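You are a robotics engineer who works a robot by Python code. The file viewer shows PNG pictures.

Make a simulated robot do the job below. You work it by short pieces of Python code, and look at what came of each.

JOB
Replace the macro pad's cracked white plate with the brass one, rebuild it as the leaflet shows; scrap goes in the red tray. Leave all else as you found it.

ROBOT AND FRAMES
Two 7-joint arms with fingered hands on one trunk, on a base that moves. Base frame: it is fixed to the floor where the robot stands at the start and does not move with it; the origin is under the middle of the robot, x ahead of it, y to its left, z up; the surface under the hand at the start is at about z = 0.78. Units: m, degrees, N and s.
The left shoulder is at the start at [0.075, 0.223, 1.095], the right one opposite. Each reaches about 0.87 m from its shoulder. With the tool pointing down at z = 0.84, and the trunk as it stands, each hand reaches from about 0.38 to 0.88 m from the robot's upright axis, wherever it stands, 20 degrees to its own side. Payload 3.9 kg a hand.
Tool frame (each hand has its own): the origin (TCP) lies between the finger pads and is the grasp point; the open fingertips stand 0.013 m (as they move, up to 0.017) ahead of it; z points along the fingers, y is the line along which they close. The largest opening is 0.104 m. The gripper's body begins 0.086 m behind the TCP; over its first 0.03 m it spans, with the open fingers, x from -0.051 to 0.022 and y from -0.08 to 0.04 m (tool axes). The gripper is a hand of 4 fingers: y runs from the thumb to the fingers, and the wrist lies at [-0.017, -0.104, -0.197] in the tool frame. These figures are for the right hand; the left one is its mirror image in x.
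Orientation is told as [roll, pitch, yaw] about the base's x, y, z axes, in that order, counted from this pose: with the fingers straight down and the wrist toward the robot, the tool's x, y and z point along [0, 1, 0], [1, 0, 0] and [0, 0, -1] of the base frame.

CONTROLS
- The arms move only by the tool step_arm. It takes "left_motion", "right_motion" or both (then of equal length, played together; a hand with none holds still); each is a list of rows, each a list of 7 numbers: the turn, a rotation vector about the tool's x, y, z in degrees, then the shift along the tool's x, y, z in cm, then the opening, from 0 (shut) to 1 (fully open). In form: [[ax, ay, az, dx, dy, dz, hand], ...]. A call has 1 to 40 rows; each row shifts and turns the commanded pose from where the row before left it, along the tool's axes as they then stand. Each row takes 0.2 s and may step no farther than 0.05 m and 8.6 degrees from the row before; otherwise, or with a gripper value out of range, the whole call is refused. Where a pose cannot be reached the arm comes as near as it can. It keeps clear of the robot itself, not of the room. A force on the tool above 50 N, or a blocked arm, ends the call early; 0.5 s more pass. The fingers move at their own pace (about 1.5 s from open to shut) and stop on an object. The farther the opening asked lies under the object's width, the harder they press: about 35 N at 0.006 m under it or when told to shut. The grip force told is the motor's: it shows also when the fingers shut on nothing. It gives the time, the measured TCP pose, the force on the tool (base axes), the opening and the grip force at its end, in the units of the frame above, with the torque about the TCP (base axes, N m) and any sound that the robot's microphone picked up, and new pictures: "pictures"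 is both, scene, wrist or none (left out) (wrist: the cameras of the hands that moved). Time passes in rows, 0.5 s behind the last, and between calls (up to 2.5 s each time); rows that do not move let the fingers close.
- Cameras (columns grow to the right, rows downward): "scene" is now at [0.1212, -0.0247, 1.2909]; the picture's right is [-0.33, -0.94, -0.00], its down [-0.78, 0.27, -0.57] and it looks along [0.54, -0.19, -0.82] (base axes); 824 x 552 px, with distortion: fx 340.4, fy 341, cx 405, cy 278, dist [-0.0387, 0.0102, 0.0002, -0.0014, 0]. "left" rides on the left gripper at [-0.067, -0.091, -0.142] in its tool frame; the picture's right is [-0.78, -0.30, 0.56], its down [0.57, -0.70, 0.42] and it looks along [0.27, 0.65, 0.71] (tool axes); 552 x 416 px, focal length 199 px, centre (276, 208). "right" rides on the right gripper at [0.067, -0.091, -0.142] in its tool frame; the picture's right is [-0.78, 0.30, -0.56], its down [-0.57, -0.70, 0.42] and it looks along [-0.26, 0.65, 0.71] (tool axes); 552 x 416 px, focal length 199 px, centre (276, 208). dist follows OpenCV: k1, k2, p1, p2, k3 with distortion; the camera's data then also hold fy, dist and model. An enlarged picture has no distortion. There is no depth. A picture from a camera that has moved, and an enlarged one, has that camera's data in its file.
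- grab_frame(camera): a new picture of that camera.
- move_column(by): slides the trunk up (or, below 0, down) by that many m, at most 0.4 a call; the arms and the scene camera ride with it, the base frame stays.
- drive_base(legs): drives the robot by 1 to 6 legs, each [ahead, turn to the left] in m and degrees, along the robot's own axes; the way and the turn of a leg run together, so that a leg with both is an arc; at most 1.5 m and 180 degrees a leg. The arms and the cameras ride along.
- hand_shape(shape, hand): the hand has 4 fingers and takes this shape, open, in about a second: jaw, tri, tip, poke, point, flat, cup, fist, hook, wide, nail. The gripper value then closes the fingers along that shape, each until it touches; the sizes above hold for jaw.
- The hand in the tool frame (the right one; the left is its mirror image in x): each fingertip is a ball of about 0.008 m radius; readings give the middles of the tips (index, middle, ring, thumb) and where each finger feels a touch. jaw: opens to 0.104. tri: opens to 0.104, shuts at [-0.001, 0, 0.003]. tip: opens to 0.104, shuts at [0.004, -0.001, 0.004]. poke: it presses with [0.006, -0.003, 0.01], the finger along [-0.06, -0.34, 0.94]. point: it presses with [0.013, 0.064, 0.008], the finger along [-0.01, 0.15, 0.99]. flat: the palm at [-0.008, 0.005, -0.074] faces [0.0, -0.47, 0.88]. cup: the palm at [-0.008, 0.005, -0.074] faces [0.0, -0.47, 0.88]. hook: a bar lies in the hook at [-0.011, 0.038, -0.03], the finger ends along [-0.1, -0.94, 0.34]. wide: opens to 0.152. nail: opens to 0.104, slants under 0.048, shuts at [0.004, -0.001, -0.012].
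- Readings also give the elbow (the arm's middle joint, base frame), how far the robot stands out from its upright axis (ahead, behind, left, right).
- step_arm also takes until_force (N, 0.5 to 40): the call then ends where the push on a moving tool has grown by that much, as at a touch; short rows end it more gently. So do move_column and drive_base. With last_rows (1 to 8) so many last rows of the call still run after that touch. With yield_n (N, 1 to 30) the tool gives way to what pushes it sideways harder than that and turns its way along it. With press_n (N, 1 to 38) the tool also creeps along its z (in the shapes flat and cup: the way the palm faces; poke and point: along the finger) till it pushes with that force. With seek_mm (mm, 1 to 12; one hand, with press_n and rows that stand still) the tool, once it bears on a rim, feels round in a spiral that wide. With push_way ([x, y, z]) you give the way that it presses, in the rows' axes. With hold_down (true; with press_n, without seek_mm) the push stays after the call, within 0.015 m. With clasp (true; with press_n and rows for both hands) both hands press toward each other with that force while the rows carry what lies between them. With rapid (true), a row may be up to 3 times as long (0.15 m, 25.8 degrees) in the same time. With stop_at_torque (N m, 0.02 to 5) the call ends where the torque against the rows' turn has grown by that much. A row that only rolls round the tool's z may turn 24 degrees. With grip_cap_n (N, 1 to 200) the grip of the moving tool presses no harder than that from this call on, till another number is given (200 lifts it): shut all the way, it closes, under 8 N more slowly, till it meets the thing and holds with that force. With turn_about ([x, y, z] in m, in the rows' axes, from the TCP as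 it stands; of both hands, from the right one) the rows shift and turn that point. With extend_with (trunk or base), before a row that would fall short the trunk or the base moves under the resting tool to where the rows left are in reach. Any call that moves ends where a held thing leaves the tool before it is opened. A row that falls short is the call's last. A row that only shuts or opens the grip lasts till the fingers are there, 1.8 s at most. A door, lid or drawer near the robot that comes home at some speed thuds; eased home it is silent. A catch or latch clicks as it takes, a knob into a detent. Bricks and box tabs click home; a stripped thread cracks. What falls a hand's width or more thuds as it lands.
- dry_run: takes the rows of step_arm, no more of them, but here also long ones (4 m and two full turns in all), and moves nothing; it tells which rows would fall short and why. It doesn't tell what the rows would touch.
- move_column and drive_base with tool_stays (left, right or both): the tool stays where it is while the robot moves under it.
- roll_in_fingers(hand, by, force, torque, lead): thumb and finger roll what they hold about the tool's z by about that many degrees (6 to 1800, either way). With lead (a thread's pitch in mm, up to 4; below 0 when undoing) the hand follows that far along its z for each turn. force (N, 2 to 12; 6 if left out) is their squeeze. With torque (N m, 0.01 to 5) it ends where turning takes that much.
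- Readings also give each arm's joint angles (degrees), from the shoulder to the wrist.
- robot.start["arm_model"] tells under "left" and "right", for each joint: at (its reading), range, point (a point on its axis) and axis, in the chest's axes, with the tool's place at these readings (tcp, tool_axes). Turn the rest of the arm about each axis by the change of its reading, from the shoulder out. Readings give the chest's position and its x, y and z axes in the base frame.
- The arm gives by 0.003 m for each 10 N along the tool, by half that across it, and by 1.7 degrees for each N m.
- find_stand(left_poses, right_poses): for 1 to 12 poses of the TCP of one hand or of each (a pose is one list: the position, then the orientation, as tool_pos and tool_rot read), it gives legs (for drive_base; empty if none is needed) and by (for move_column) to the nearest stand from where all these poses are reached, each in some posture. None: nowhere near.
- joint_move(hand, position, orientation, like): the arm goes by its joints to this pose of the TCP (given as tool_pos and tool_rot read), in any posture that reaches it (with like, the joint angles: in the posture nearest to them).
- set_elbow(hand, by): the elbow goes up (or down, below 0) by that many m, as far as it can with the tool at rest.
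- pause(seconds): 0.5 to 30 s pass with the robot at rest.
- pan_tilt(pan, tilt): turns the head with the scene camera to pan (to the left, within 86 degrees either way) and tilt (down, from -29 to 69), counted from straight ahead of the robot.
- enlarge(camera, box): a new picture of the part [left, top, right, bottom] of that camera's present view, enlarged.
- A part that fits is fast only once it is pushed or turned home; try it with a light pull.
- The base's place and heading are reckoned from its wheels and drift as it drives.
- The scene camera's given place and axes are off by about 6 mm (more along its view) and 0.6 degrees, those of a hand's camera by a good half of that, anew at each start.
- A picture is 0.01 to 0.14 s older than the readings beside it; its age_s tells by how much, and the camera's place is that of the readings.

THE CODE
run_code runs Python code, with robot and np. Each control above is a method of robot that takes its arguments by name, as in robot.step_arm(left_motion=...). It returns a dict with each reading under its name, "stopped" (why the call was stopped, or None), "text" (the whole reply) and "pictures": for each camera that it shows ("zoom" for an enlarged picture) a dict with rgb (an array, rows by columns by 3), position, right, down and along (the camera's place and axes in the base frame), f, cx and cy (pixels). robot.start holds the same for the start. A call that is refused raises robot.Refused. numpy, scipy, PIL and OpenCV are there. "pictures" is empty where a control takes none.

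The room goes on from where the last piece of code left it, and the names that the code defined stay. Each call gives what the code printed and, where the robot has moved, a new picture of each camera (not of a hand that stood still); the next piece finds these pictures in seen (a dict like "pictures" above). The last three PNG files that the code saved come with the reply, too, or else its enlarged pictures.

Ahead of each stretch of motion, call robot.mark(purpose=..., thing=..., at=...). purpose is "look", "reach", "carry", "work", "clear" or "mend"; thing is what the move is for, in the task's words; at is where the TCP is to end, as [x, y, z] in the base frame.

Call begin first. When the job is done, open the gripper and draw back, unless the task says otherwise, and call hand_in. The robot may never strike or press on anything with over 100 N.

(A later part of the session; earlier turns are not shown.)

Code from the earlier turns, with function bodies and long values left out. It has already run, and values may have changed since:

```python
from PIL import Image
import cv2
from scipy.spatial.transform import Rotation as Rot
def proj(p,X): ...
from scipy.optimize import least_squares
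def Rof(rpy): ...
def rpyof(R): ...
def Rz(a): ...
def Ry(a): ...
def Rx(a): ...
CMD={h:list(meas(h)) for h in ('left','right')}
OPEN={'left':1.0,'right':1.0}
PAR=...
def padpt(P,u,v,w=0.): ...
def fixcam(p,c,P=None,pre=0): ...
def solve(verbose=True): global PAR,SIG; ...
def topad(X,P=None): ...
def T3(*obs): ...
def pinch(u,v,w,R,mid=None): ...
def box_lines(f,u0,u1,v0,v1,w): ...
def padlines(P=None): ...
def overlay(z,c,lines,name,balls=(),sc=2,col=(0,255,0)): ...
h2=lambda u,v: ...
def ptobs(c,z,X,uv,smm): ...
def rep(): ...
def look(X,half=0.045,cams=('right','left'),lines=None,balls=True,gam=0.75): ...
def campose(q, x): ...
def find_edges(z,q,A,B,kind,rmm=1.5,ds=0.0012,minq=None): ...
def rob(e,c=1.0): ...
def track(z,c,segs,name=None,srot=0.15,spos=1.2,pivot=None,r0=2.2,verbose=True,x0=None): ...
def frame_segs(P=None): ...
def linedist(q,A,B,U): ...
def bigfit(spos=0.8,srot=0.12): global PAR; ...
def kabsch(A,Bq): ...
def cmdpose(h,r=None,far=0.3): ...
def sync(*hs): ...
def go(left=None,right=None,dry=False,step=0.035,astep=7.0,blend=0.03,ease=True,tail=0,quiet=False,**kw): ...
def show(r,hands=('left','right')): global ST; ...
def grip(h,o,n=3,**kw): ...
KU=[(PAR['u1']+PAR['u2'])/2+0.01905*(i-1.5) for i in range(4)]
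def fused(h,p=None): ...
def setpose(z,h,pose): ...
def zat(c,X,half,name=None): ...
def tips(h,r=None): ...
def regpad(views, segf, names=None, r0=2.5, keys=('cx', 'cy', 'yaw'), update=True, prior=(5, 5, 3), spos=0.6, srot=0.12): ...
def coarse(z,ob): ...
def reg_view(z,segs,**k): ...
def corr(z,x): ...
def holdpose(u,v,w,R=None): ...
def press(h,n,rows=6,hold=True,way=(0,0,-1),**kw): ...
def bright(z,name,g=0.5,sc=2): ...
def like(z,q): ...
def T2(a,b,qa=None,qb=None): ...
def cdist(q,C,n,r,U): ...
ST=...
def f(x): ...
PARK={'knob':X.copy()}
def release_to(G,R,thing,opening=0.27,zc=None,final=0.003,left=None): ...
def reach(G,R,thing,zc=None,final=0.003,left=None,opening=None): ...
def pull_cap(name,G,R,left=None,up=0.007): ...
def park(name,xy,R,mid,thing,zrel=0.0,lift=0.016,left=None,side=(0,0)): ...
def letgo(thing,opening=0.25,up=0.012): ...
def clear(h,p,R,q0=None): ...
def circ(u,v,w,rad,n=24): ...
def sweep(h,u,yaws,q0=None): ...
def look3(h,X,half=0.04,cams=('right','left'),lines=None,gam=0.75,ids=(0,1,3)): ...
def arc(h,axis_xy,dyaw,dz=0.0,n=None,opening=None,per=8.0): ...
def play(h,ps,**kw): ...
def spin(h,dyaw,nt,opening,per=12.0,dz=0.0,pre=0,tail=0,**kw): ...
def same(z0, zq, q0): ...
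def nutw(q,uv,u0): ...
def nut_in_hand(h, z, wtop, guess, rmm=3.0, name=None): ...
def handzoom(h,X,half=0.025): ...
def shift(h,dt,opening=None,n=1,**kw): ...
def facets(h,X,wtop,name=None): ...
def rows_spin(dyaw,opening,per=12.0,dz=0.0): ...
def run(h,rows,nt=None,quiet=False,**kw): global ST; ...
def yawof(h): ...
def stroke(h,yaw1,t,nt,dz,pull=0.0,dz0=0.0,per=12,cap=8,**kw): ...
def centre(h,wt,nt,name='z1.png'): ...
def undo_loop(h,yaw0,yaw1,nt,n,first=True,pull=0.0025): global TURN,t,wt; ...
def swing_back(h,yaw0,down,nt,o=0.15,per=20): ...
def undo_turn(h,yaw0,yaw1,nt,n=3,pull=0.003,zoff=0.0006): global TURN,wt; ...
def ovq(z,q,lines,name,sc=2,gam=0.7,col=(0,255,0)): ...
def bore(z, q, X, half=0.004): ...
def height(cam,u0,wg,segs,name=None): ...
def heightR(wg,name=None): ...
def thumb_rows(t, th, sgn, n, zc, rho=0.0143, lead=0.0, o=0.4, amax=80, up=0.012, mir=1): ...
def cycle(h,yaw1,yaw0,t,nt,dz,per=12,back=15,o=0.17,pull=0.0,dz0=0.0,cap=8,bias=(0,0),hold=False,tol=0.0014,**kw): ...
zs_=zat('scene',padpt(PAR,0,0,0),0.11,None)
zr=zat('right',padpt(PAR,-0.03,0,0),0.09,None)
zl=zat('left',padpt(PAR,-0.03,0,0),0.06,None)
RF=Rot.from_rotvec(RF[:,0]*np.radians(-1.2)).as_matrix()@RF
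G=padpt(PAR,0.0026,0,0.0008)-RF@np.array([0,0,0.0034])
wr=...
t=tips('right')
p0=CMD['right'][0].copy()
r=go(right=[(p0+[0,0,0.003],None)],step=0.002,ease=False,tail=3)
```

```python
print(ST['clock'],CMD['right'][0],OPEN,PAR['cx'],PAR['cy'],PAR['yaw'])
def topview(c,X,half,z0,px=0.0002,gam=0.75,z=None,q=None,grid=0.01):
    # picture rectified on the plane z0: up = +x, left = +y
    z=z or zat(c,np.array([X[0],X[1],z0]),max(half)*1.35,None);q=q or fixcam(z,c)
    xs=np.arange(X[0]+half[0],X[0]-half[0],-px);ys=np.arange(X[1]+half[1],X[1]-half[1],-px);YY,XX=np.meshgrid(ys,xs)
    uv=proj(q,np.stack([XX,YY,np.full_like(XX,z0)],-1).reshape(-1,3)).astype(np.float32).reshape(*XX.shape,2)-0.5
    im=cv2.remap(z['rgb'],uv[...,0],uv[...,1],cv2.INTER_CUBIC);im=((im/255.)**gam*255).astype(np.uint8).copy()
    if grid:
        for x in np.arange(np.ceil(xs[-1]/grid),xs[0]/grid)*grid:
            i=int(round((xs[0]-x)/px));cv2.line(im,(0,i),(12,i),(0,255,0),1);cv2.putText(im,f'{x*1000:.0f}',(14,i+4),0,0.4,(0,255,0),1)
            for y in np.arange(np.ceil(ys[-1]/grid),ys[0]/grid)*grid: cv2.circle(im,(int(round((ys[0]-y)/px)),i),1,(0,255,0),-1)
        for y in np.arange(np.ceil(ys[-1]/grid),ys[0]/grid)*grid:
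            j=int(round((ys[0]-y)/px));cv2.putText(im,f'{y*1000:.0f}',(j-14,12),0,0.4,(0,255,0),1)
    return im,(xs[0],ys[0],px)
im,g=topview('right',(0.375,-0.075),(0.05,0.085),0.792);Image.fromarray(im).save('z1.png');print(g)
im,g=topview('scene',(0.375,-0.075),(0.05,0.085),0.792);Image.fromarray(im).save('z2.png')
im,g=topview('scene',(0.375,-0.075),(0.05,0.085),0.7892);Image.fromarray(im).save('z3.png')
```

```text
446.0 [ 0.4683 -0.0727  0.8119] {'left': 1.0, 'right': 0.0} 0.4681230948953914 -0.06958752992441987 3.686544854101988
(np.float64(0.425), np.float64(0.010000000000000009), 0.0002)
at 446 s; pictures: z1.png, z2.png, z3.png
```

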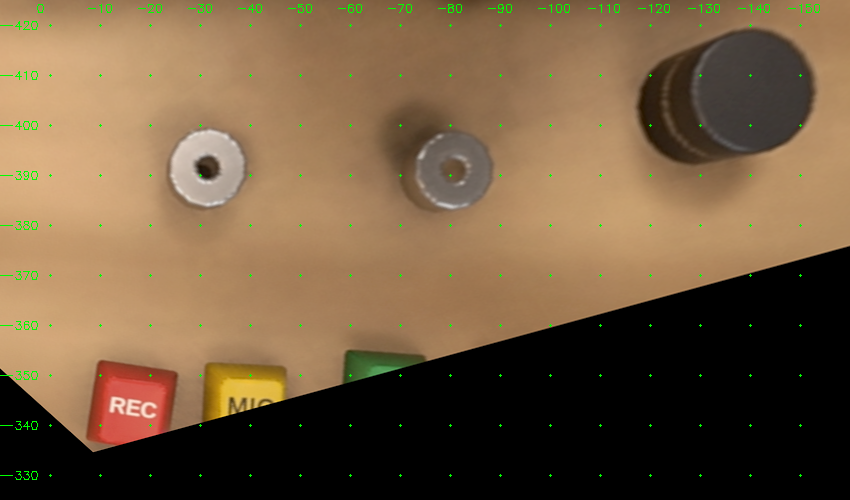

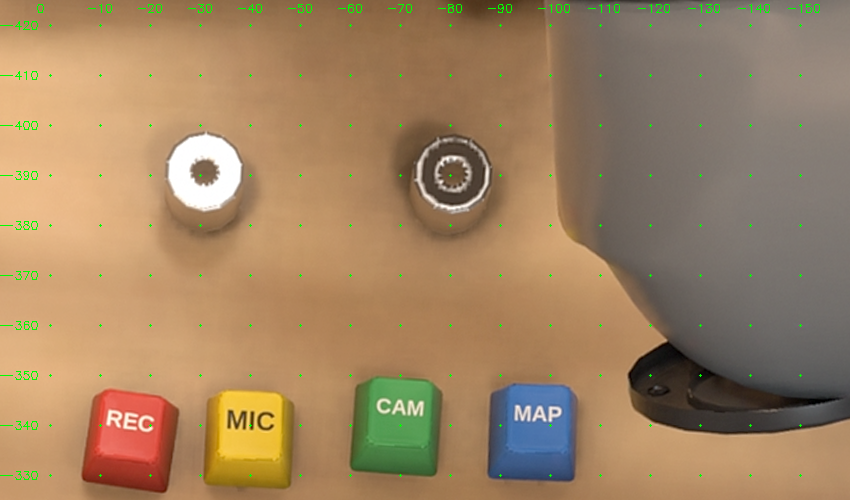

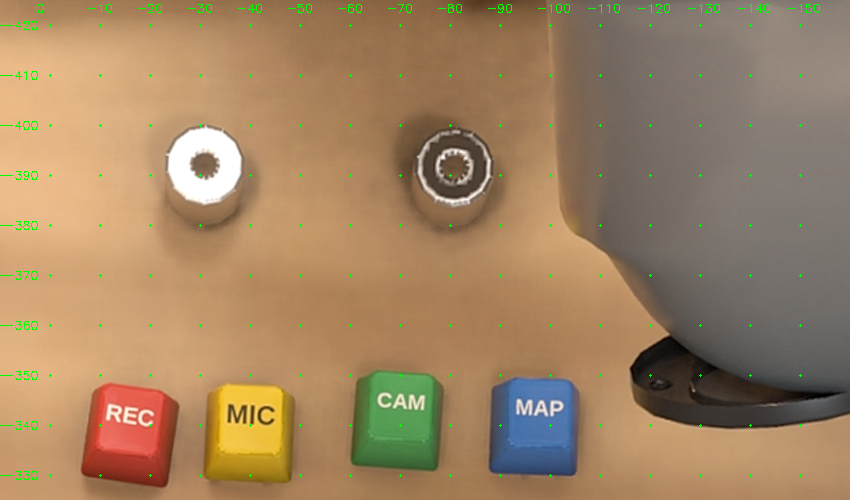

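```python
G=padpt(PAR,0.012,0,-0.0022)-RF@np.array([0,-0.001,0.0036])
robot.mark(purpose='mend',thing='blue top frame',at=G.tolist())
r=grip('right',0.67,1)
r=go(right=[(G,RF,0.67)],step=0.006)
r=run('right',[[0,0,0,0,0,0,0.0]]*3,grip_cap_n=9);print(r['right_fingertips'])
t=tips('right');print(topad(t[0]),topad(t[1]),topad(t[3]))
zs=look3('right',padpt(PAR,0.0,0,0),0.06,lines=[np.array(s[:2]) for s in frame_segs()[:4]],ids=())
```

```text
t=447.7 stopped=None
 right: pos [0.4678, -0.0726, 0.8141] rot [-0.2, -1.8, 3.6] F [0.1, -0.3, 0.2] T [-0.03, 0.01, -0.01] w 0.0701 gf 0.2 tips [0.0112, 0.0426, 0.0042] [-0.0006, -0.0435, 0.0027]
 extra {'left_mean force': [-0.31, 0.09, 0.4], 'right_mean force': [-0.25, 0.05, 0.53]}
t=449.0 stopped=None
 right: pos [0.4687, -0.0819, 0.8067] rot [-0.2, -1.1, 3.7] F [0.1, 0.1, -0.4] T [0.02, -0.02, -0.01] w 0.0706 gf 0.0 tips [0.0112, 0.0426, 0.0042] [-0.0006, -0.0435, 0.0027]
  right cmd-aim [-0.2  0.4  0.2] cam-cmd [-1.2 -0.9  0.4] read-cmd [-0.9 -0.8  1.2] rot cam-cmd [-0.06  0.04  0.05]
t=450.6 stopped=None
 right: pos [0.4688, -0.0814, 0.8069] rot [-0.1, -1.1, 3.7] F [0.8, -0.4, 0.4] T [-0.03, 0.04, 0.02] w 0.0481 gf 9.0 tips [0.0096, 0.0315, 0.0039] [0.0003, -0.0327, 0.003]
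 extra {'left_mean force': [-0.19, 0.03, -0.23], 'right_mean force': [-0.44, 0.05, 0.21], 'right_touch': [[0.0101, 0.028, 0.0044], [-0.0109, 0.0286, 0.0043], None, [0.0003, -0.0306, 0.0023]]}
[[0.0096, 0.0315, 0.0039], [-0.0107, 0.0319, 0.0037], [-0.0305, -0.007, -0.0601], [0.0003, -0.0327, 0.003]]
[ 2.1713 31.5199 -0.9482] [22.471  31.9209 -0.7208] [ 11.4877 -32.6828  -1.335 ]
at 451 s; pictures: scene, right, z1.png, z2.png
```

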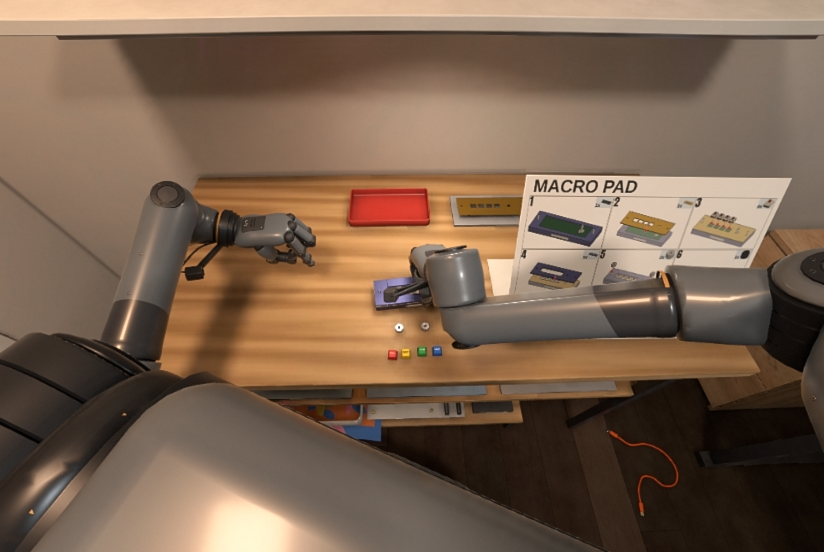

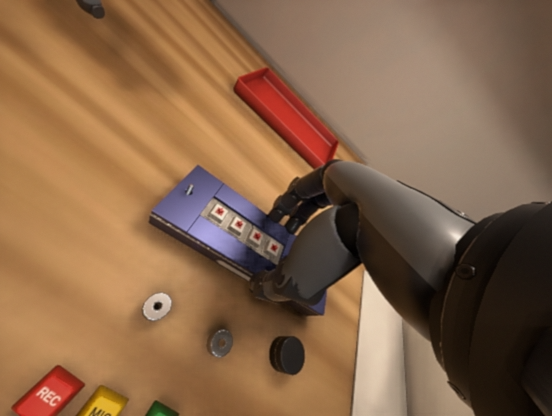

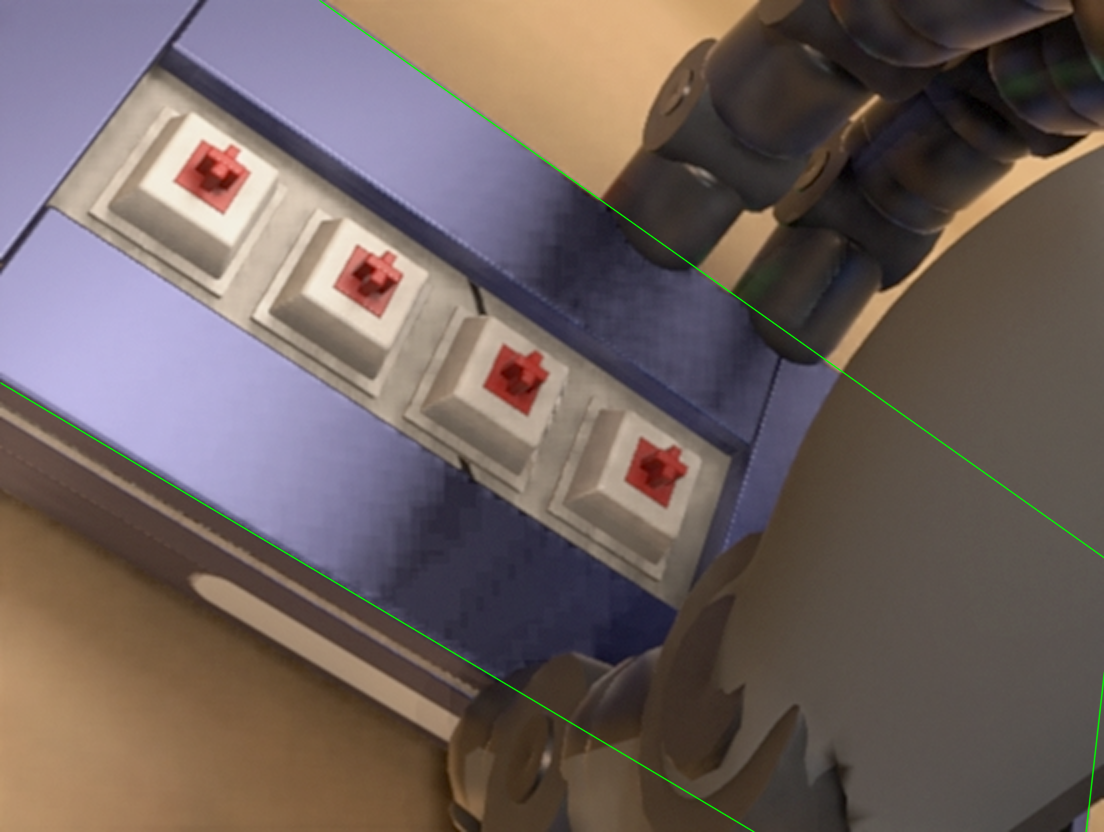

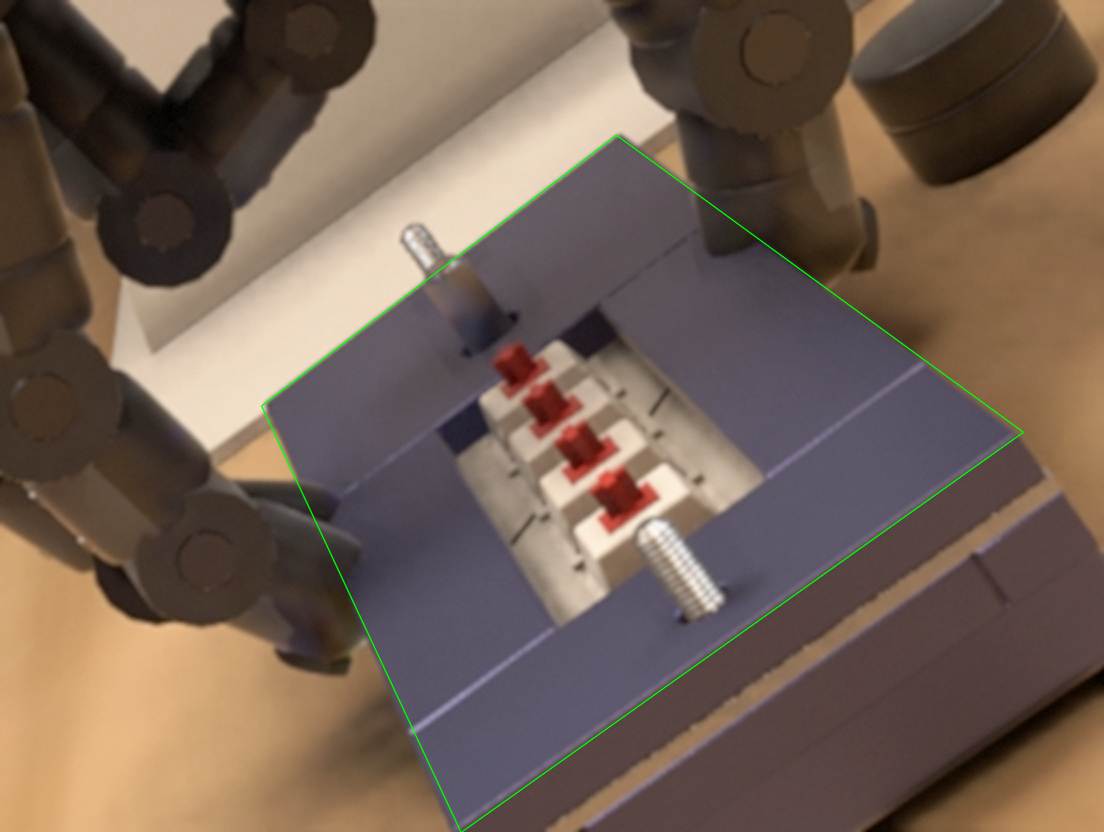

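```python
p0=CMD['right'][0].copy();RF0=Rz(-PAR['yaw']+0.0)@RF
robot.mark(purpose='work',thing='blue top frame',at=(p0+[0.022,0,0.005]).tolist())
r=go(right=[(p0+[0.0225,0,0],RF0)],step=0.006);print(r['right_fingertips'])
p1=CMD['right'][0].copy()
if not r['stopped']:
    r=go(right=[(p1+[-0.001,0,0.005],RF0)],step=0.002,ease=False,tail=3);print(r['right_fingertips'])
zs=look3('right',padpt(PAR,0.0,0.022,0),0.07,ids=())
```

```text
t=452.2 stopped=None
 right: pos [0.4907, -0.0798, 0.8064] rot [0.1, -1.3, 0.1] F [-5.1, 0.4, 1.5] T [-0.03, 0.01, 0.05] w 0.0454 gf 9.3 tips [0.009, 0.0284, 0.004] [-0.0008, -0.0352, 0.0029]
 extra {'right_touch': [[0.0094, 0.0253, 0.0041], [-0.0107, 0.0271, 0.004], None, [-0.0011, -0.0314, 0.0024]]}
  right cmd-aim [ 1.  -0.1  0.1] cam-cmd [-3.1  0.6  0.9] read-cmd [-1.8  1.5  0.7] rot cam-cmd [ 0.06 -0.01  0.21]
[[0.009, 0.0284, 0.004], [-0.0105, 0.0299, 0.004], [-0.03, -0.0045, -0.0638], [-0.0008, -0.0352, 0.0029]]
t=453.5 stopped=None
 right: pos [0.4905, -0.0814, 0.8101] rot [0.0, -1.3, 0.2] F [-2.8, 0.2, -0.9] T [-0.01, 0.04, 0.14] w 0.0454 gf 9.1 tips [0.009, 0.0296, 0.0042] [0.0004, -0.0338, 0.0021]
 extra {'left_mean force': [-0.02, 0.02, 0.19], 'right_mean force': [-2.13, -0.32, -1.27], 'right_touch': [[0.0085, 0.0268, 0.0043], [-0.0112, 0.0267, 0.0041], None, [0.0006, -0.0305, 0.0032]]}
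  right cmd-aim [-0.1  0.1 -0. ] cam-cmd [-0.7  0.4 -0.2] read-cmd [-0.9 -0.2 -0.6] rot cam-cmd [ 0.03 -0.17  0.25]
[[0.009, 0.0296, 0.0042], [-0.0105, 0.0299, 0.004], [-0.03, -0.0045, -0.0638], [0.0004, -0.0338, 0.0021]]
at 454 s; pictures: scene, right, z1.png, z2.png
```

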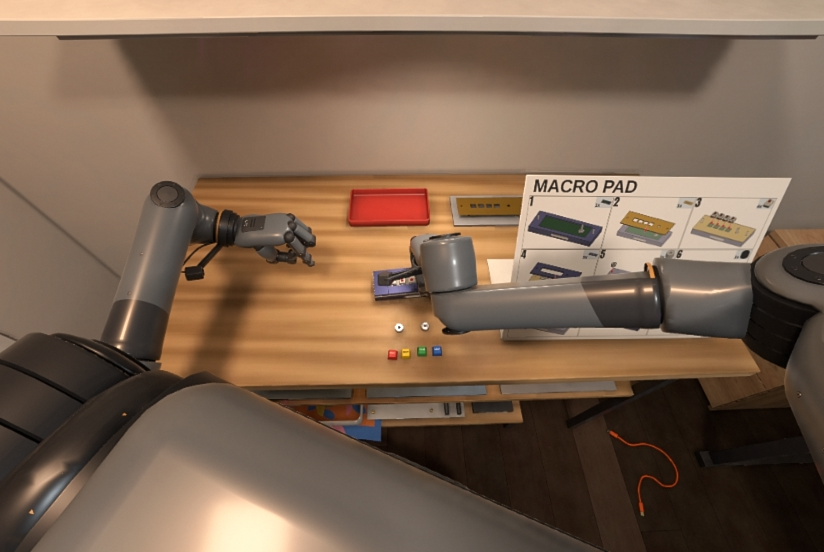

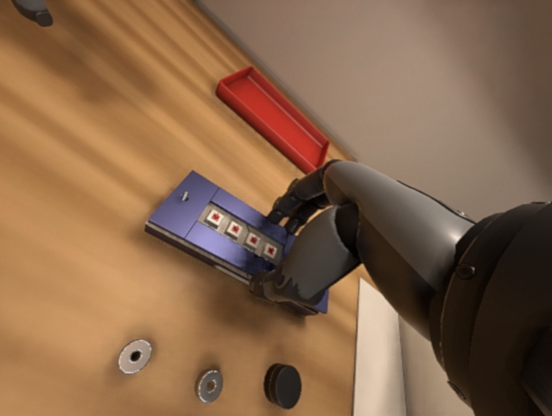

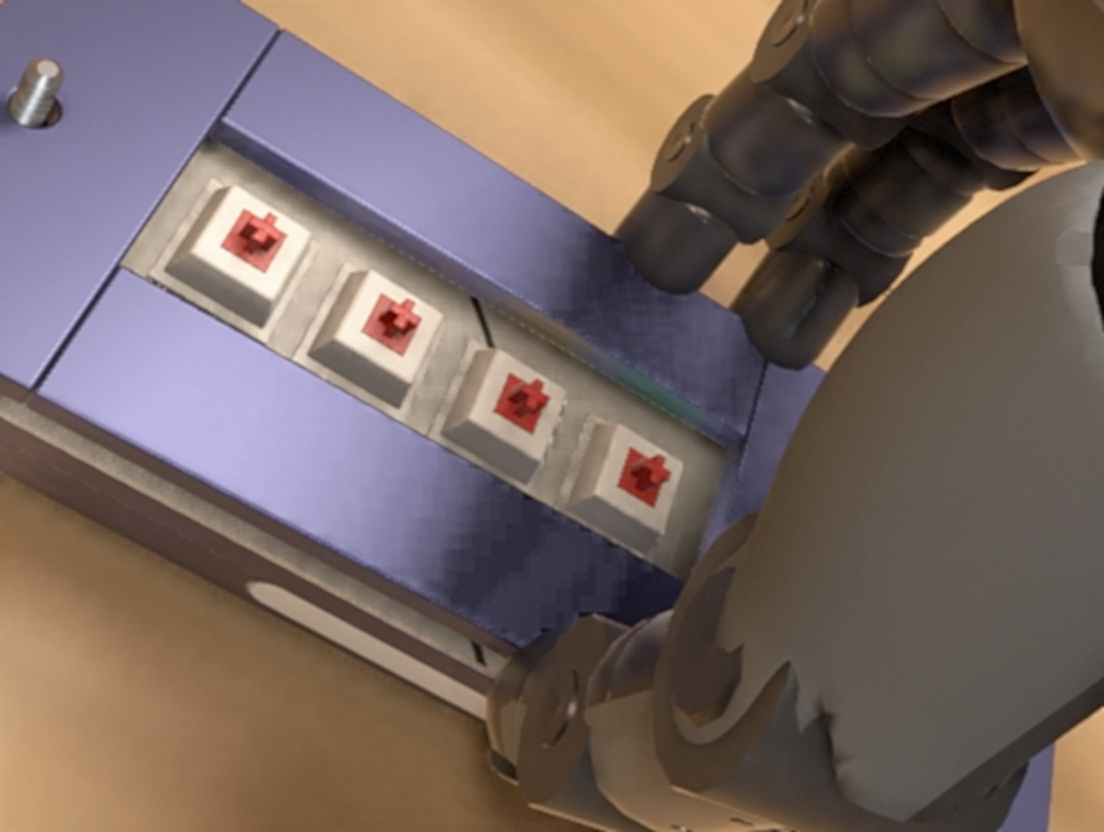

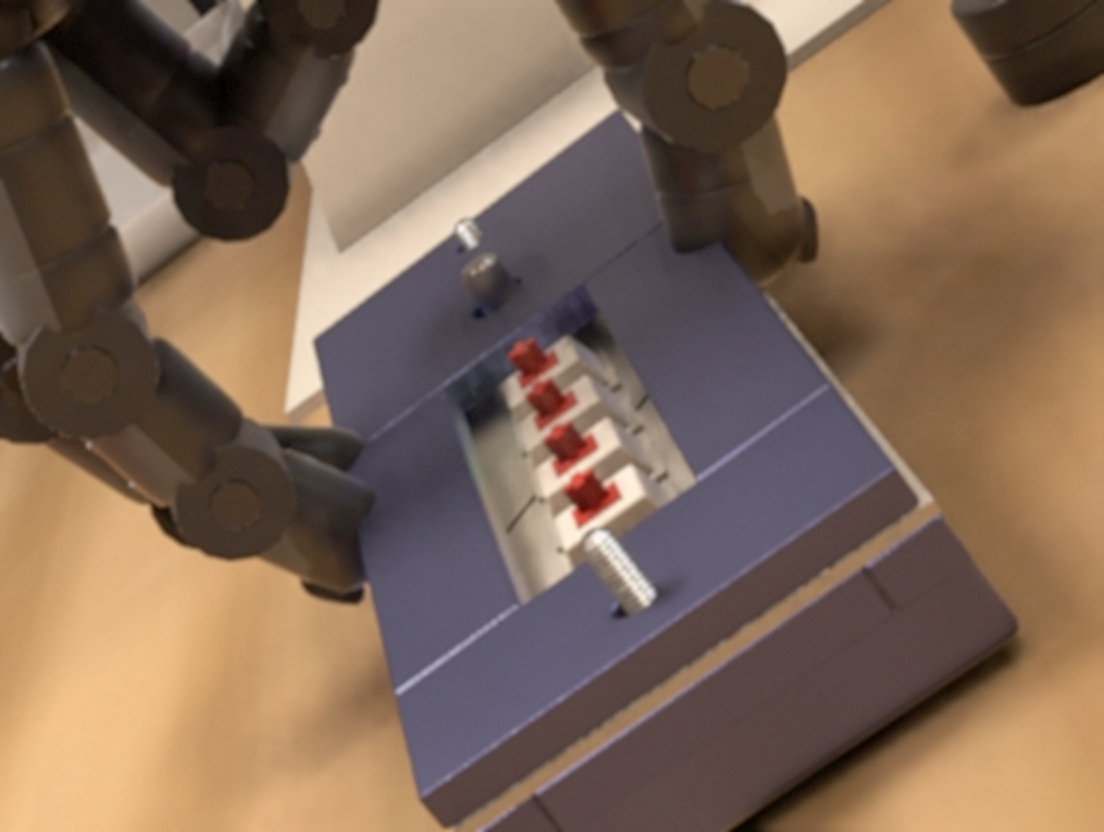

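```python
p1=CMD['right'][0].copy();RF1=Rz(0.8)@RF0
robot.mark(purpose='carry',thing='blue top frame',at=[0.365,-0.056,0.797])
r=go(right=[(p1+[-0.0012,0,0.001],RF1),(p1+[-0.0012,0,0.009],RF1)],step=0.003,ease=False,tail=2,blend=0.001);print(r['right_fingertips'])
zs=look3('right',padpt(PAR,0.0,0.022,0.006),0.07,ids=())
```

```text
t=454.8 stopped=None
 right: pos [0.4896, -0.0805, 0.8187] rot [0.0, -1.4, 0.8] F [-0.4, 1.5, -1.5] T [0.0, 0.03, 0.04] w 0.0459 gf 9.0 tips [0.0101, 0.0313, 0.0039] [0.0008, -0.0334, 0.0027]
 extra {'left_mean force': [0.14, 0.23, -0.15], 'right_mean force': [-1.13, 2.64, -1.35], 'right_touch': [[0.01, 0.0275, 0.0043], [-0.0101, 0.0281, 0.0036], None, [0.0011, -0.0298, 0.003]]}
  right cmd-aim [-0.4  0.2  0.2] cam-cmd [-0.3 -0.  -0.8] read-cmd [-0.3  0.5 -1.1] rot cam-cmd [ 0.01 -0.13 -0.  ]
[[0.0101, 0.0313, 0.0039], [-0.0118, 0.0307, 0.0043], [-0.03, -0.0045, -0.0638], [0.0008, -0.0334, 0.0027]]
at 455 s; pictures: scene, right, z1.png, z2.png
```

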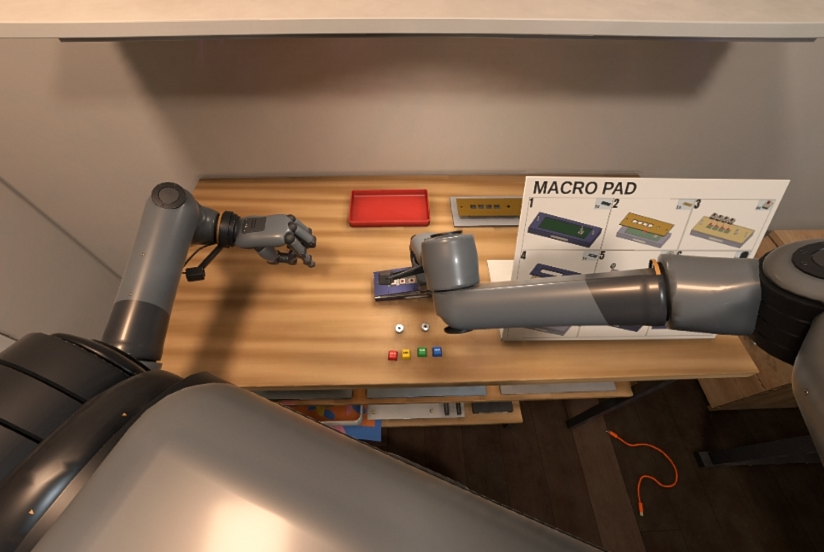

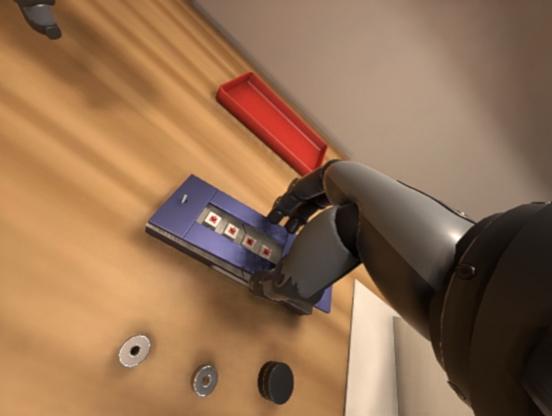

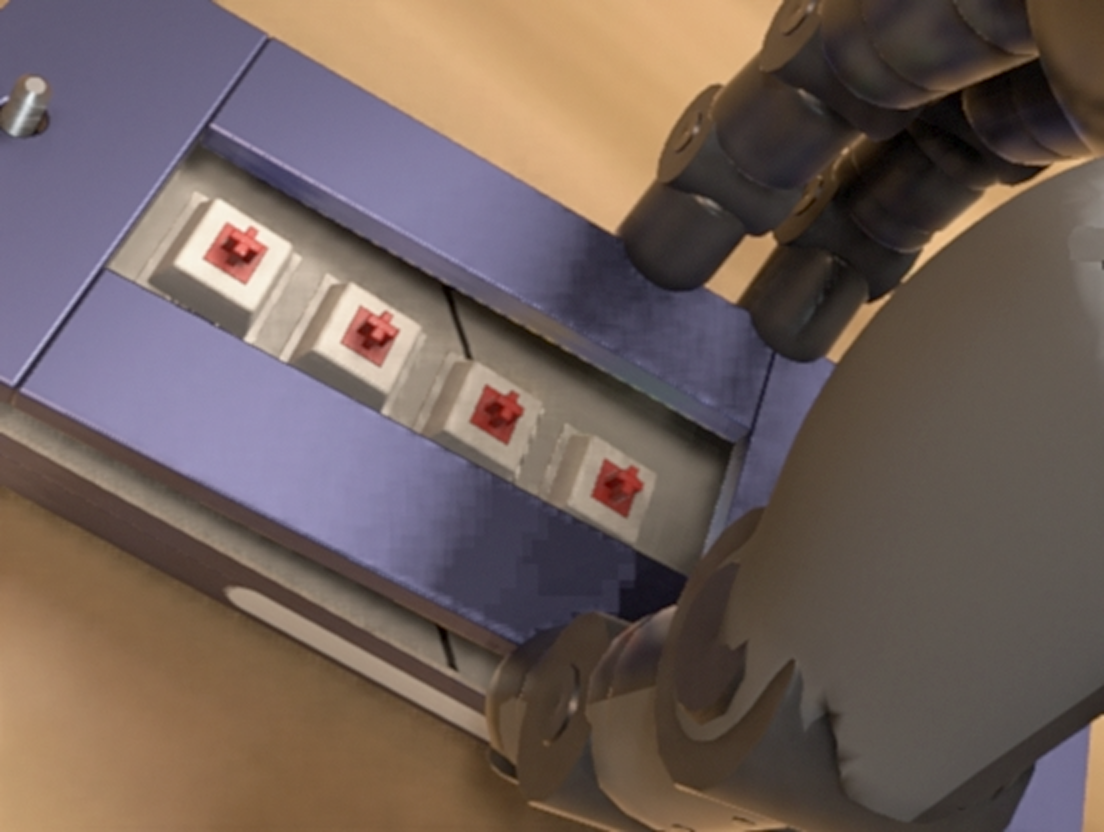

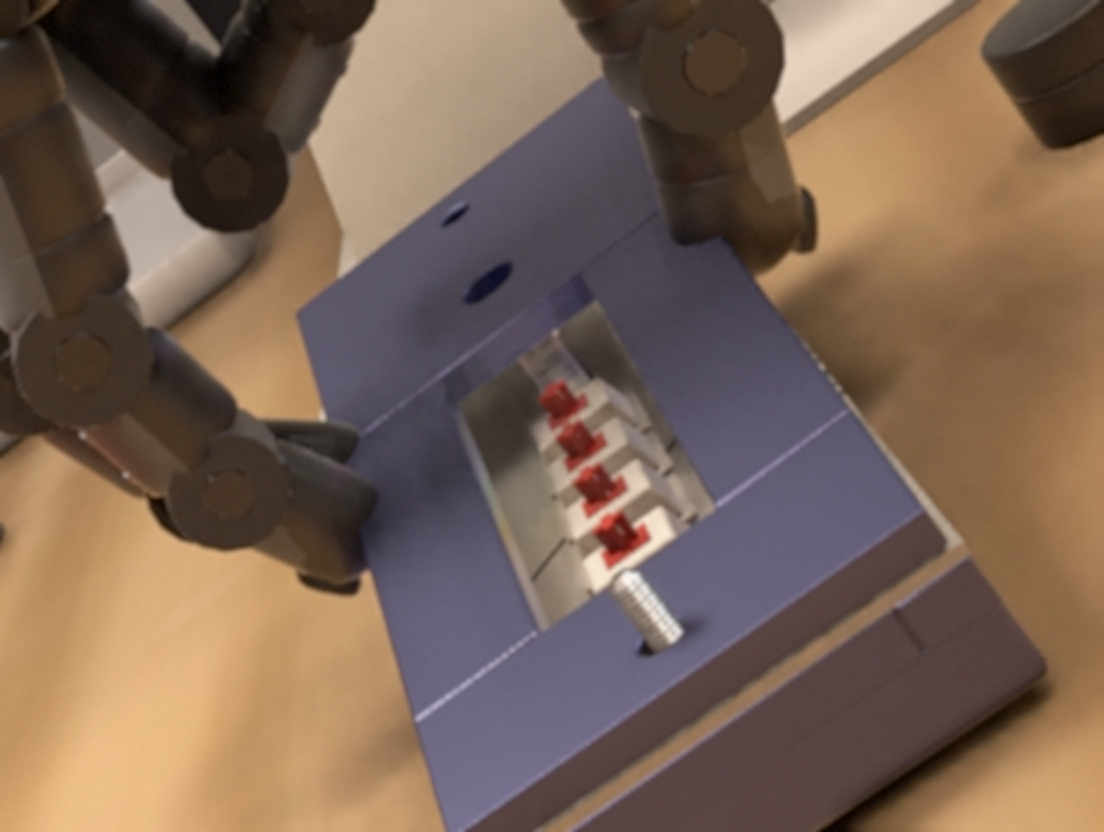

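```python
zr=zat('right',padpt(PAR,-0.02,0.022,0.0),0.095,None);zl=zat('left',padpt(PAR,-0.02,0.022,0.0),0.075,None);zs_=zat('scene',padpt(PAR,-0.02,0.022,0),0.09,None)
ovq(zr,fixcam(zr,'right'),[],'z1.png');ovq(zl,fixcam(zl,'left'),[],'z2.png');ovq(zs_,fixcam(zs_,'scene'),[],'z3.png',sc=1)
```

```text
at 455 s; pictures: z1.png, z2.png, z3.png
```

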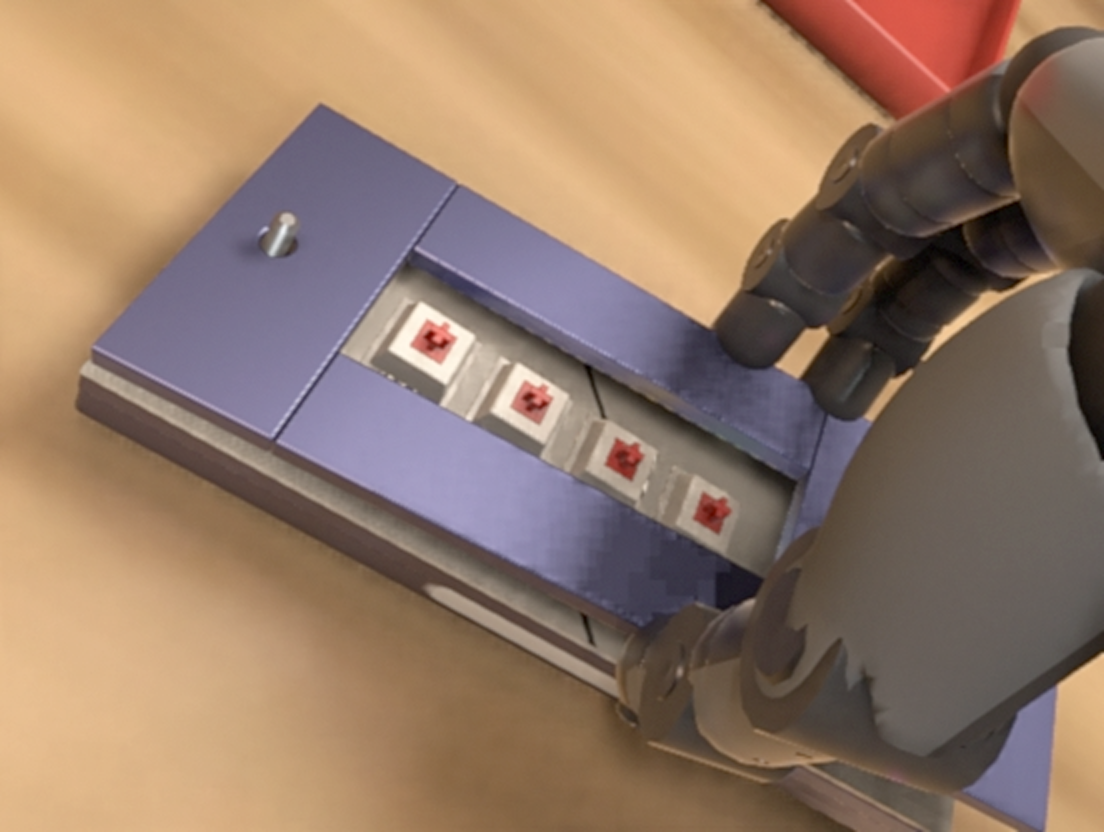

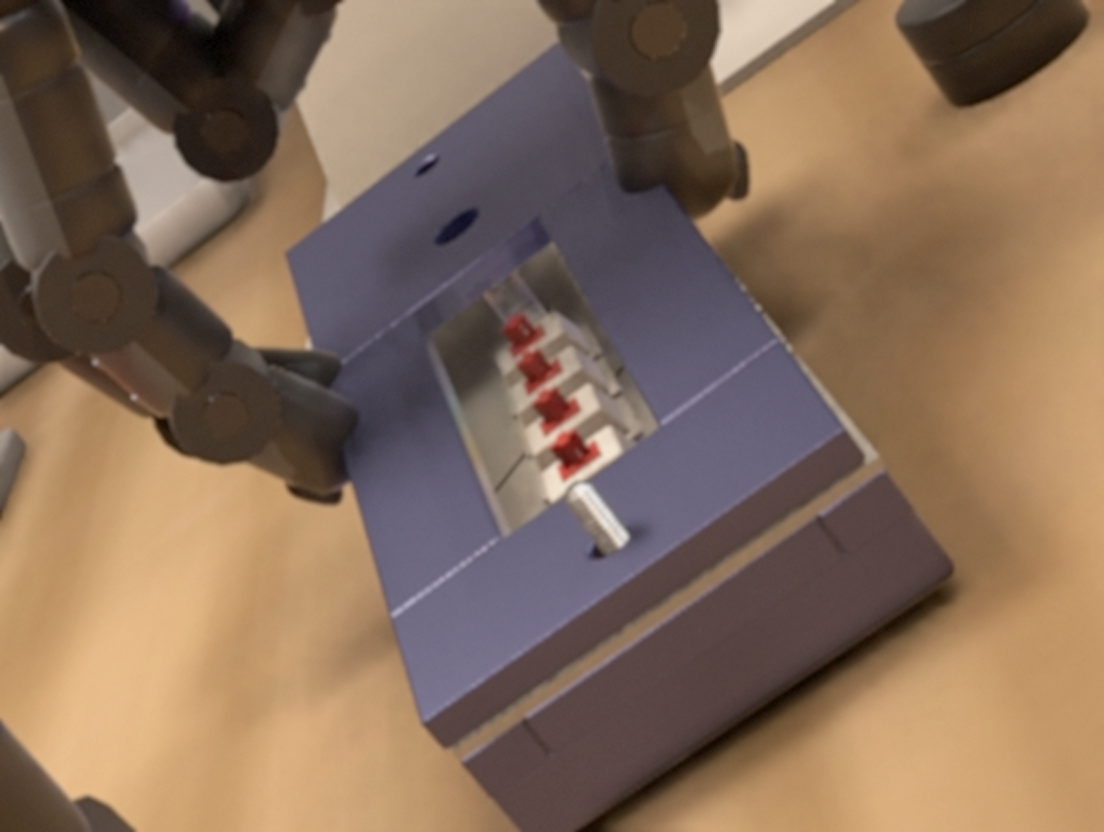

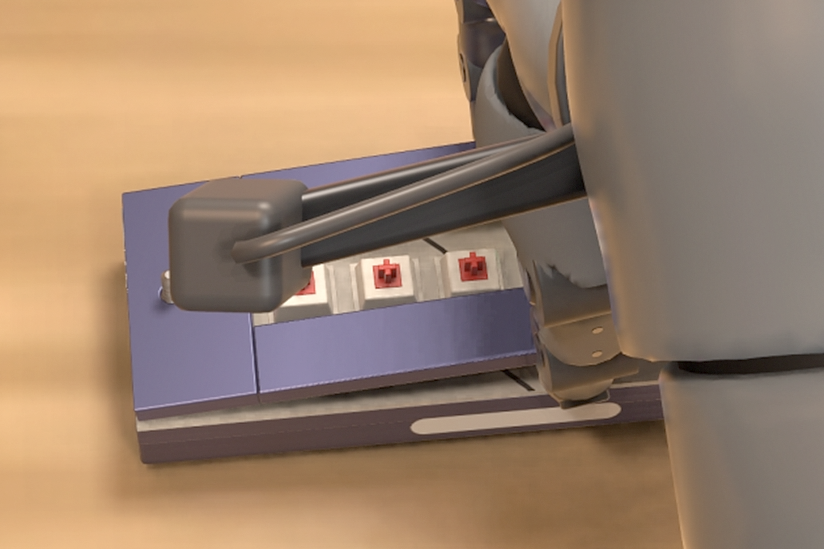

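```python
def obj(pose,uvw):
    # pose: x,y,z (m) of the part's origin, yaw, roll (about its v axis; + lifts the left end), pitch (about its long axis; + lowers the back), degrees
    uvw=np.atleast_2d(np.asarray(uvw,float));R=Rz(pose[3])@Rx(pose[4])@Ry(pose[5])
    return np.asarray(pose[:3])+np.c_[uvw[:,1],-uvw[:,0],uvw[:,2]]@R.T
def toobj(pose,X):
    R=Rz(pose[3])@Rx(pose[4])@Ry(pose[5]);d=(np.atleast_2d(X)-np.asarray(pose[:3]))@R;return np.c_[-d[:,1],d[:,0],d[:,2]]*1000
def fitpts(views,obs,poses,free,spx=1.5,spos=0.7,srot=0.15,prior=30.,lines=()):
    # views: zooms; obs: (view, object, uvw in mm, pixel); lines: (view, object, uvw A, uvw B, pixel on that line)
    names=list(poses);sc=np.array([1e-3]*3+[1]*3);piv=np.array(poses[names[0]][:3]);idx=[(n,k) for n in names for k in free[n]]
    def un(x):
        Ps={n:np.array(poses[n],float) for n in names}
        for (n,k),v in zip(idx,x): Ps[n][k]+=v*sc[k]
        qs=[]
        for j,z in enumerate(views):
            q=fixcam(z,z['cam']);q['pivot']=piv;qs.append(campose(q,x[len(idx)+6*j:len(idx)+6*j+6]))
        return Ps,qs
    def res(x):
        Ps,qs=un(x)
        e=[proj(qs[j],obj(Ps[n],np.array(m)/1000))[0]-np.array(px) for j,n,m,px in obs]
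        l=[linedist(qs[j],obj(Ps[n],np.array(A)/1000)[0],obj(Ps[n],np.array(B)/1000)[0],np.array([px],float))[0] for j,n,A,B,px in lines]
        return np.array(e).reshape(-1,2),np.array(l)
    def f(x):
        e,l=res(x);c=x[len(idx):].reshape(-1,6)
        return np.r_[rob(e.ravel()/spx),rob(l/spx),x[:len(idx)]/prior,(c[:,:3]/spos).ravel(),(c[:,3:]/srot).ravel()]
    s=least_squares(f,np.zeros(len(idx)+6*len(views)));Ps,qs=un(s.x);e,l=res(s.x)
    sd=np.sqrt(np.diag(np.linalg.inv(s.jac.T@s.jac)))
    for n in names: print(n,np.r_[Ps[n][:3]*1000,Ps[n][3:]].round(2),'sd',[round(float(sd[i]),2) for i,(m,k) in enumerate(idx) if m==n])
    print(' rms px',round(float(np.sqrt((e**2).mean())),2) if len(e) else '', 'bad',[(obs[i][0],obs[i][1],obs[i][2],e[i].round(1).tolist()) for i in range(len(e)) if np.abs(e[i]).max()>3*spx],'lines',l.round(1).tolist())
    print(' cams',s.x[len(idx):].reshape(-1,6).round(2).tolist())
    return Ps,qs
L2,W2=PAR['L']*500,PAR['W']*500;U1,U2,WV,UN,UK=[PAR[k]*1000 for k in('u1','u2','wv','un','uk')];K=[k*1000 if abs(k)<1 else k for k in KU];print(K)
h2=lambda a:(a[0]/2,a[1]/2)
obs=[(0,'fr',(-L2,W2,0),h2((321,103))),(0,'fr',(-L2,-W2,0),h2((93,349))),(0,'fr',(U1,W2,0),h2((457,184))),(0,'fr',(U1,-W2,0),h2((275,438))),(0,'fr',(U1,WV,0),h2((412,250))),(0,'fr',(U1,-WV,0),h2((341,353))),(0,'fr',(U2,WV,0),h2((808,470))),
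 (0,'b',(-UN,0,8.8),h2((288,220))),(0,'b',(K[0],0,5.5),h2((440,338))),(0,'b',(K[1],0,5.5),h2((538,400))),(0,'b',(K[2],0,5.5),h2((628,458))),(0,'b',(K[3],0,5.5),h2((716,511))),(0,'b',(-L2,-W2,-23.9),h2((76,407))),
 (1,'fr',(-L2,W2,0),h2((425,721))),(1,'fr',(-L2,-W2,0),h2((846,430))),(1,'fr',(L2,W2,0),h2((287,255))),(1,'fr',(U1,W2,0),h2((391,615))),(1,'fr',(U1,-W2,0),h2((780,340))),(1,'fr',(U2,W2,0),h2((340,363))),(1,'fr',(UN,0,0),h2((427,164))),(1,'fr',(UK,0,0),h2((457,226))),
 (1,'b',(-L2,-W2,-23.9),h2((953,571))),(1,'b',(-UN,0,8.8),h2((580,490))),(1,'b',(K[0],0,5.5),h2((569,440))),(1,'b',(K[1],0,5.5),h2((550,398))),(1,'b',(K[2],0,5.5),h2((534,358))),(1,'b',(K[3],0,5.5),h2((517,321))),
 (2,'fr',(-L2,W2,0),(122,193)),(2,'fr',(-L2,-W2,0),(135,411)),(2,'fr',(U1,-W2,0),(259,393)),(2,'b',(-L2,-W2,-23.9),(142,463)),(2,'b',(K[2],0,5.5),(388,266)),(2,'b',(K[3],0,5.5),(474,258))]
Ps,qs=fitpts([zr,zl,zs_],obs,dict(b=[0.487,-0.069,PAR['zt'],1,0,0],fr=[0.488,-0.069,PAR['zt']+0.011,1,-8,0]),dict(b=[0,1,3],fr=range(6)))
for nm,u in(('L',-UN),('E',UK),('R',UN)): print(nm,toobj(Ps['b'],obj(Ps['fr'],np.array([u,0,-5.3])/1000)).round(1))
t=tips('right');print(toobj(Ps['fr'],t[[0,1,3]]).round(1))
```

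```text
[np.float64(-44.476412205915), np.float64(-25.426412205915003), np.float64(-6.376412205915), np.float64(12.673587794085003)]
b [487.78 -68.64 803.9    1.01   0.     0.  ] sd [0.48, 0.53, 0.26]
fr [488.85 -68.74 814.17   1.55  -6.97   0.09] sd [0.47, 0.48, 0.3, 0.16, 0.21, 0.34]
 rms px 14.78 bad [(0, 'b', (np.float64(-83.17482900076948), np.float64(-28.82259766477823), -23.9), [-4.8, 0.8]), (1, 'fr', (np.float64(24.19819033708282), np.float64(28.82259766477823), 0), [-8.5, 7.6]), (1, 'b', (np.float64(-83.17482900076948), np.float64(-28.82259766477823), -23.9), [7.7, 9.8]), (2, 'b', (np.float64(-83.17482900076948), np.float64(-28.82259766477823), -23.9), [-4.6, 5.6]), (2, 'b', (np.float64(-6.376412205915), 0, 5.5), [83.7, -3.2]), (2, 'b', (np.float64(12.673587794085003), 0, 5.5), [83.6, -1.4])] lines []
 cams [[-0.48, 0.15, 0.92, -0.0, 0.0, 0.06], [0.22, 0.42, 0.46, -0.06, -0.02, -0.08], [0.25, -0.57, 0.67, -0.01, 0.02, 0.03]]
L [[-71.9   0.4  -3.9]]
E [[42.2  1.5 10.1]]
R [[73.4  1.8 13.9]]
[[  2.4  31.9   1.2]
 [ 24.1  31.1  -1.8]
 [ 10.8 -32.9  -0.2]]
at 455 s; pictures: none, as the robot has not moved
```

```python
p1=CMD['right'][0].copy();print(p1)
robot.mark(purpose='mend',thing='blue top frame',at=[float(p1[0]),float(p1[1]),0.8065])
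r=go(right=[(p1+[-0.0011,0.0006,-0.001],None),(np.array([p1[0]-0.0013,p1[1],0.8072]),None)],step=0.003,blend=0.001,tail=2)
zs=look3('right',padpt(PAR,0.0,0.02,0.0),0.07,ids=())
```

```text
[ 0.4899 -0.081   0.8198]
t=456.5 stopped=None
 right: pos [0.4894, -0.0816, 0.8083] rot [0.0, -1.5, 0.9] F [0.7, 2.2, 2.6] T [-0.05, -0.13, 0.06] w 0.0459 gf 8.6 tips [0.0101, 0.0313, 0.0039] [0.0001, -0.0328, 0.0034]
 extra {'left_mean force': [0.12, -0.26, 0.09], 'right_mean force': [1.26, 1.12, 2.02], 'right_touch': [[0.0102, 0.0276, 0.004], [-0.0105, 0.0279, 0.0059], None, [-0.0006, -0.0292, 0.0029]]}
  right cmd-aim [-0.1  0.2  0.3] cam-cmd [-1.2 -0.1  0.4] read-cmd [ 0.9 -0.8  0.8] rot cam-cmd [ 0.03 -0.14 -0.02]
at 457 s; pictures: scene, right, z1.png, z2.png
```

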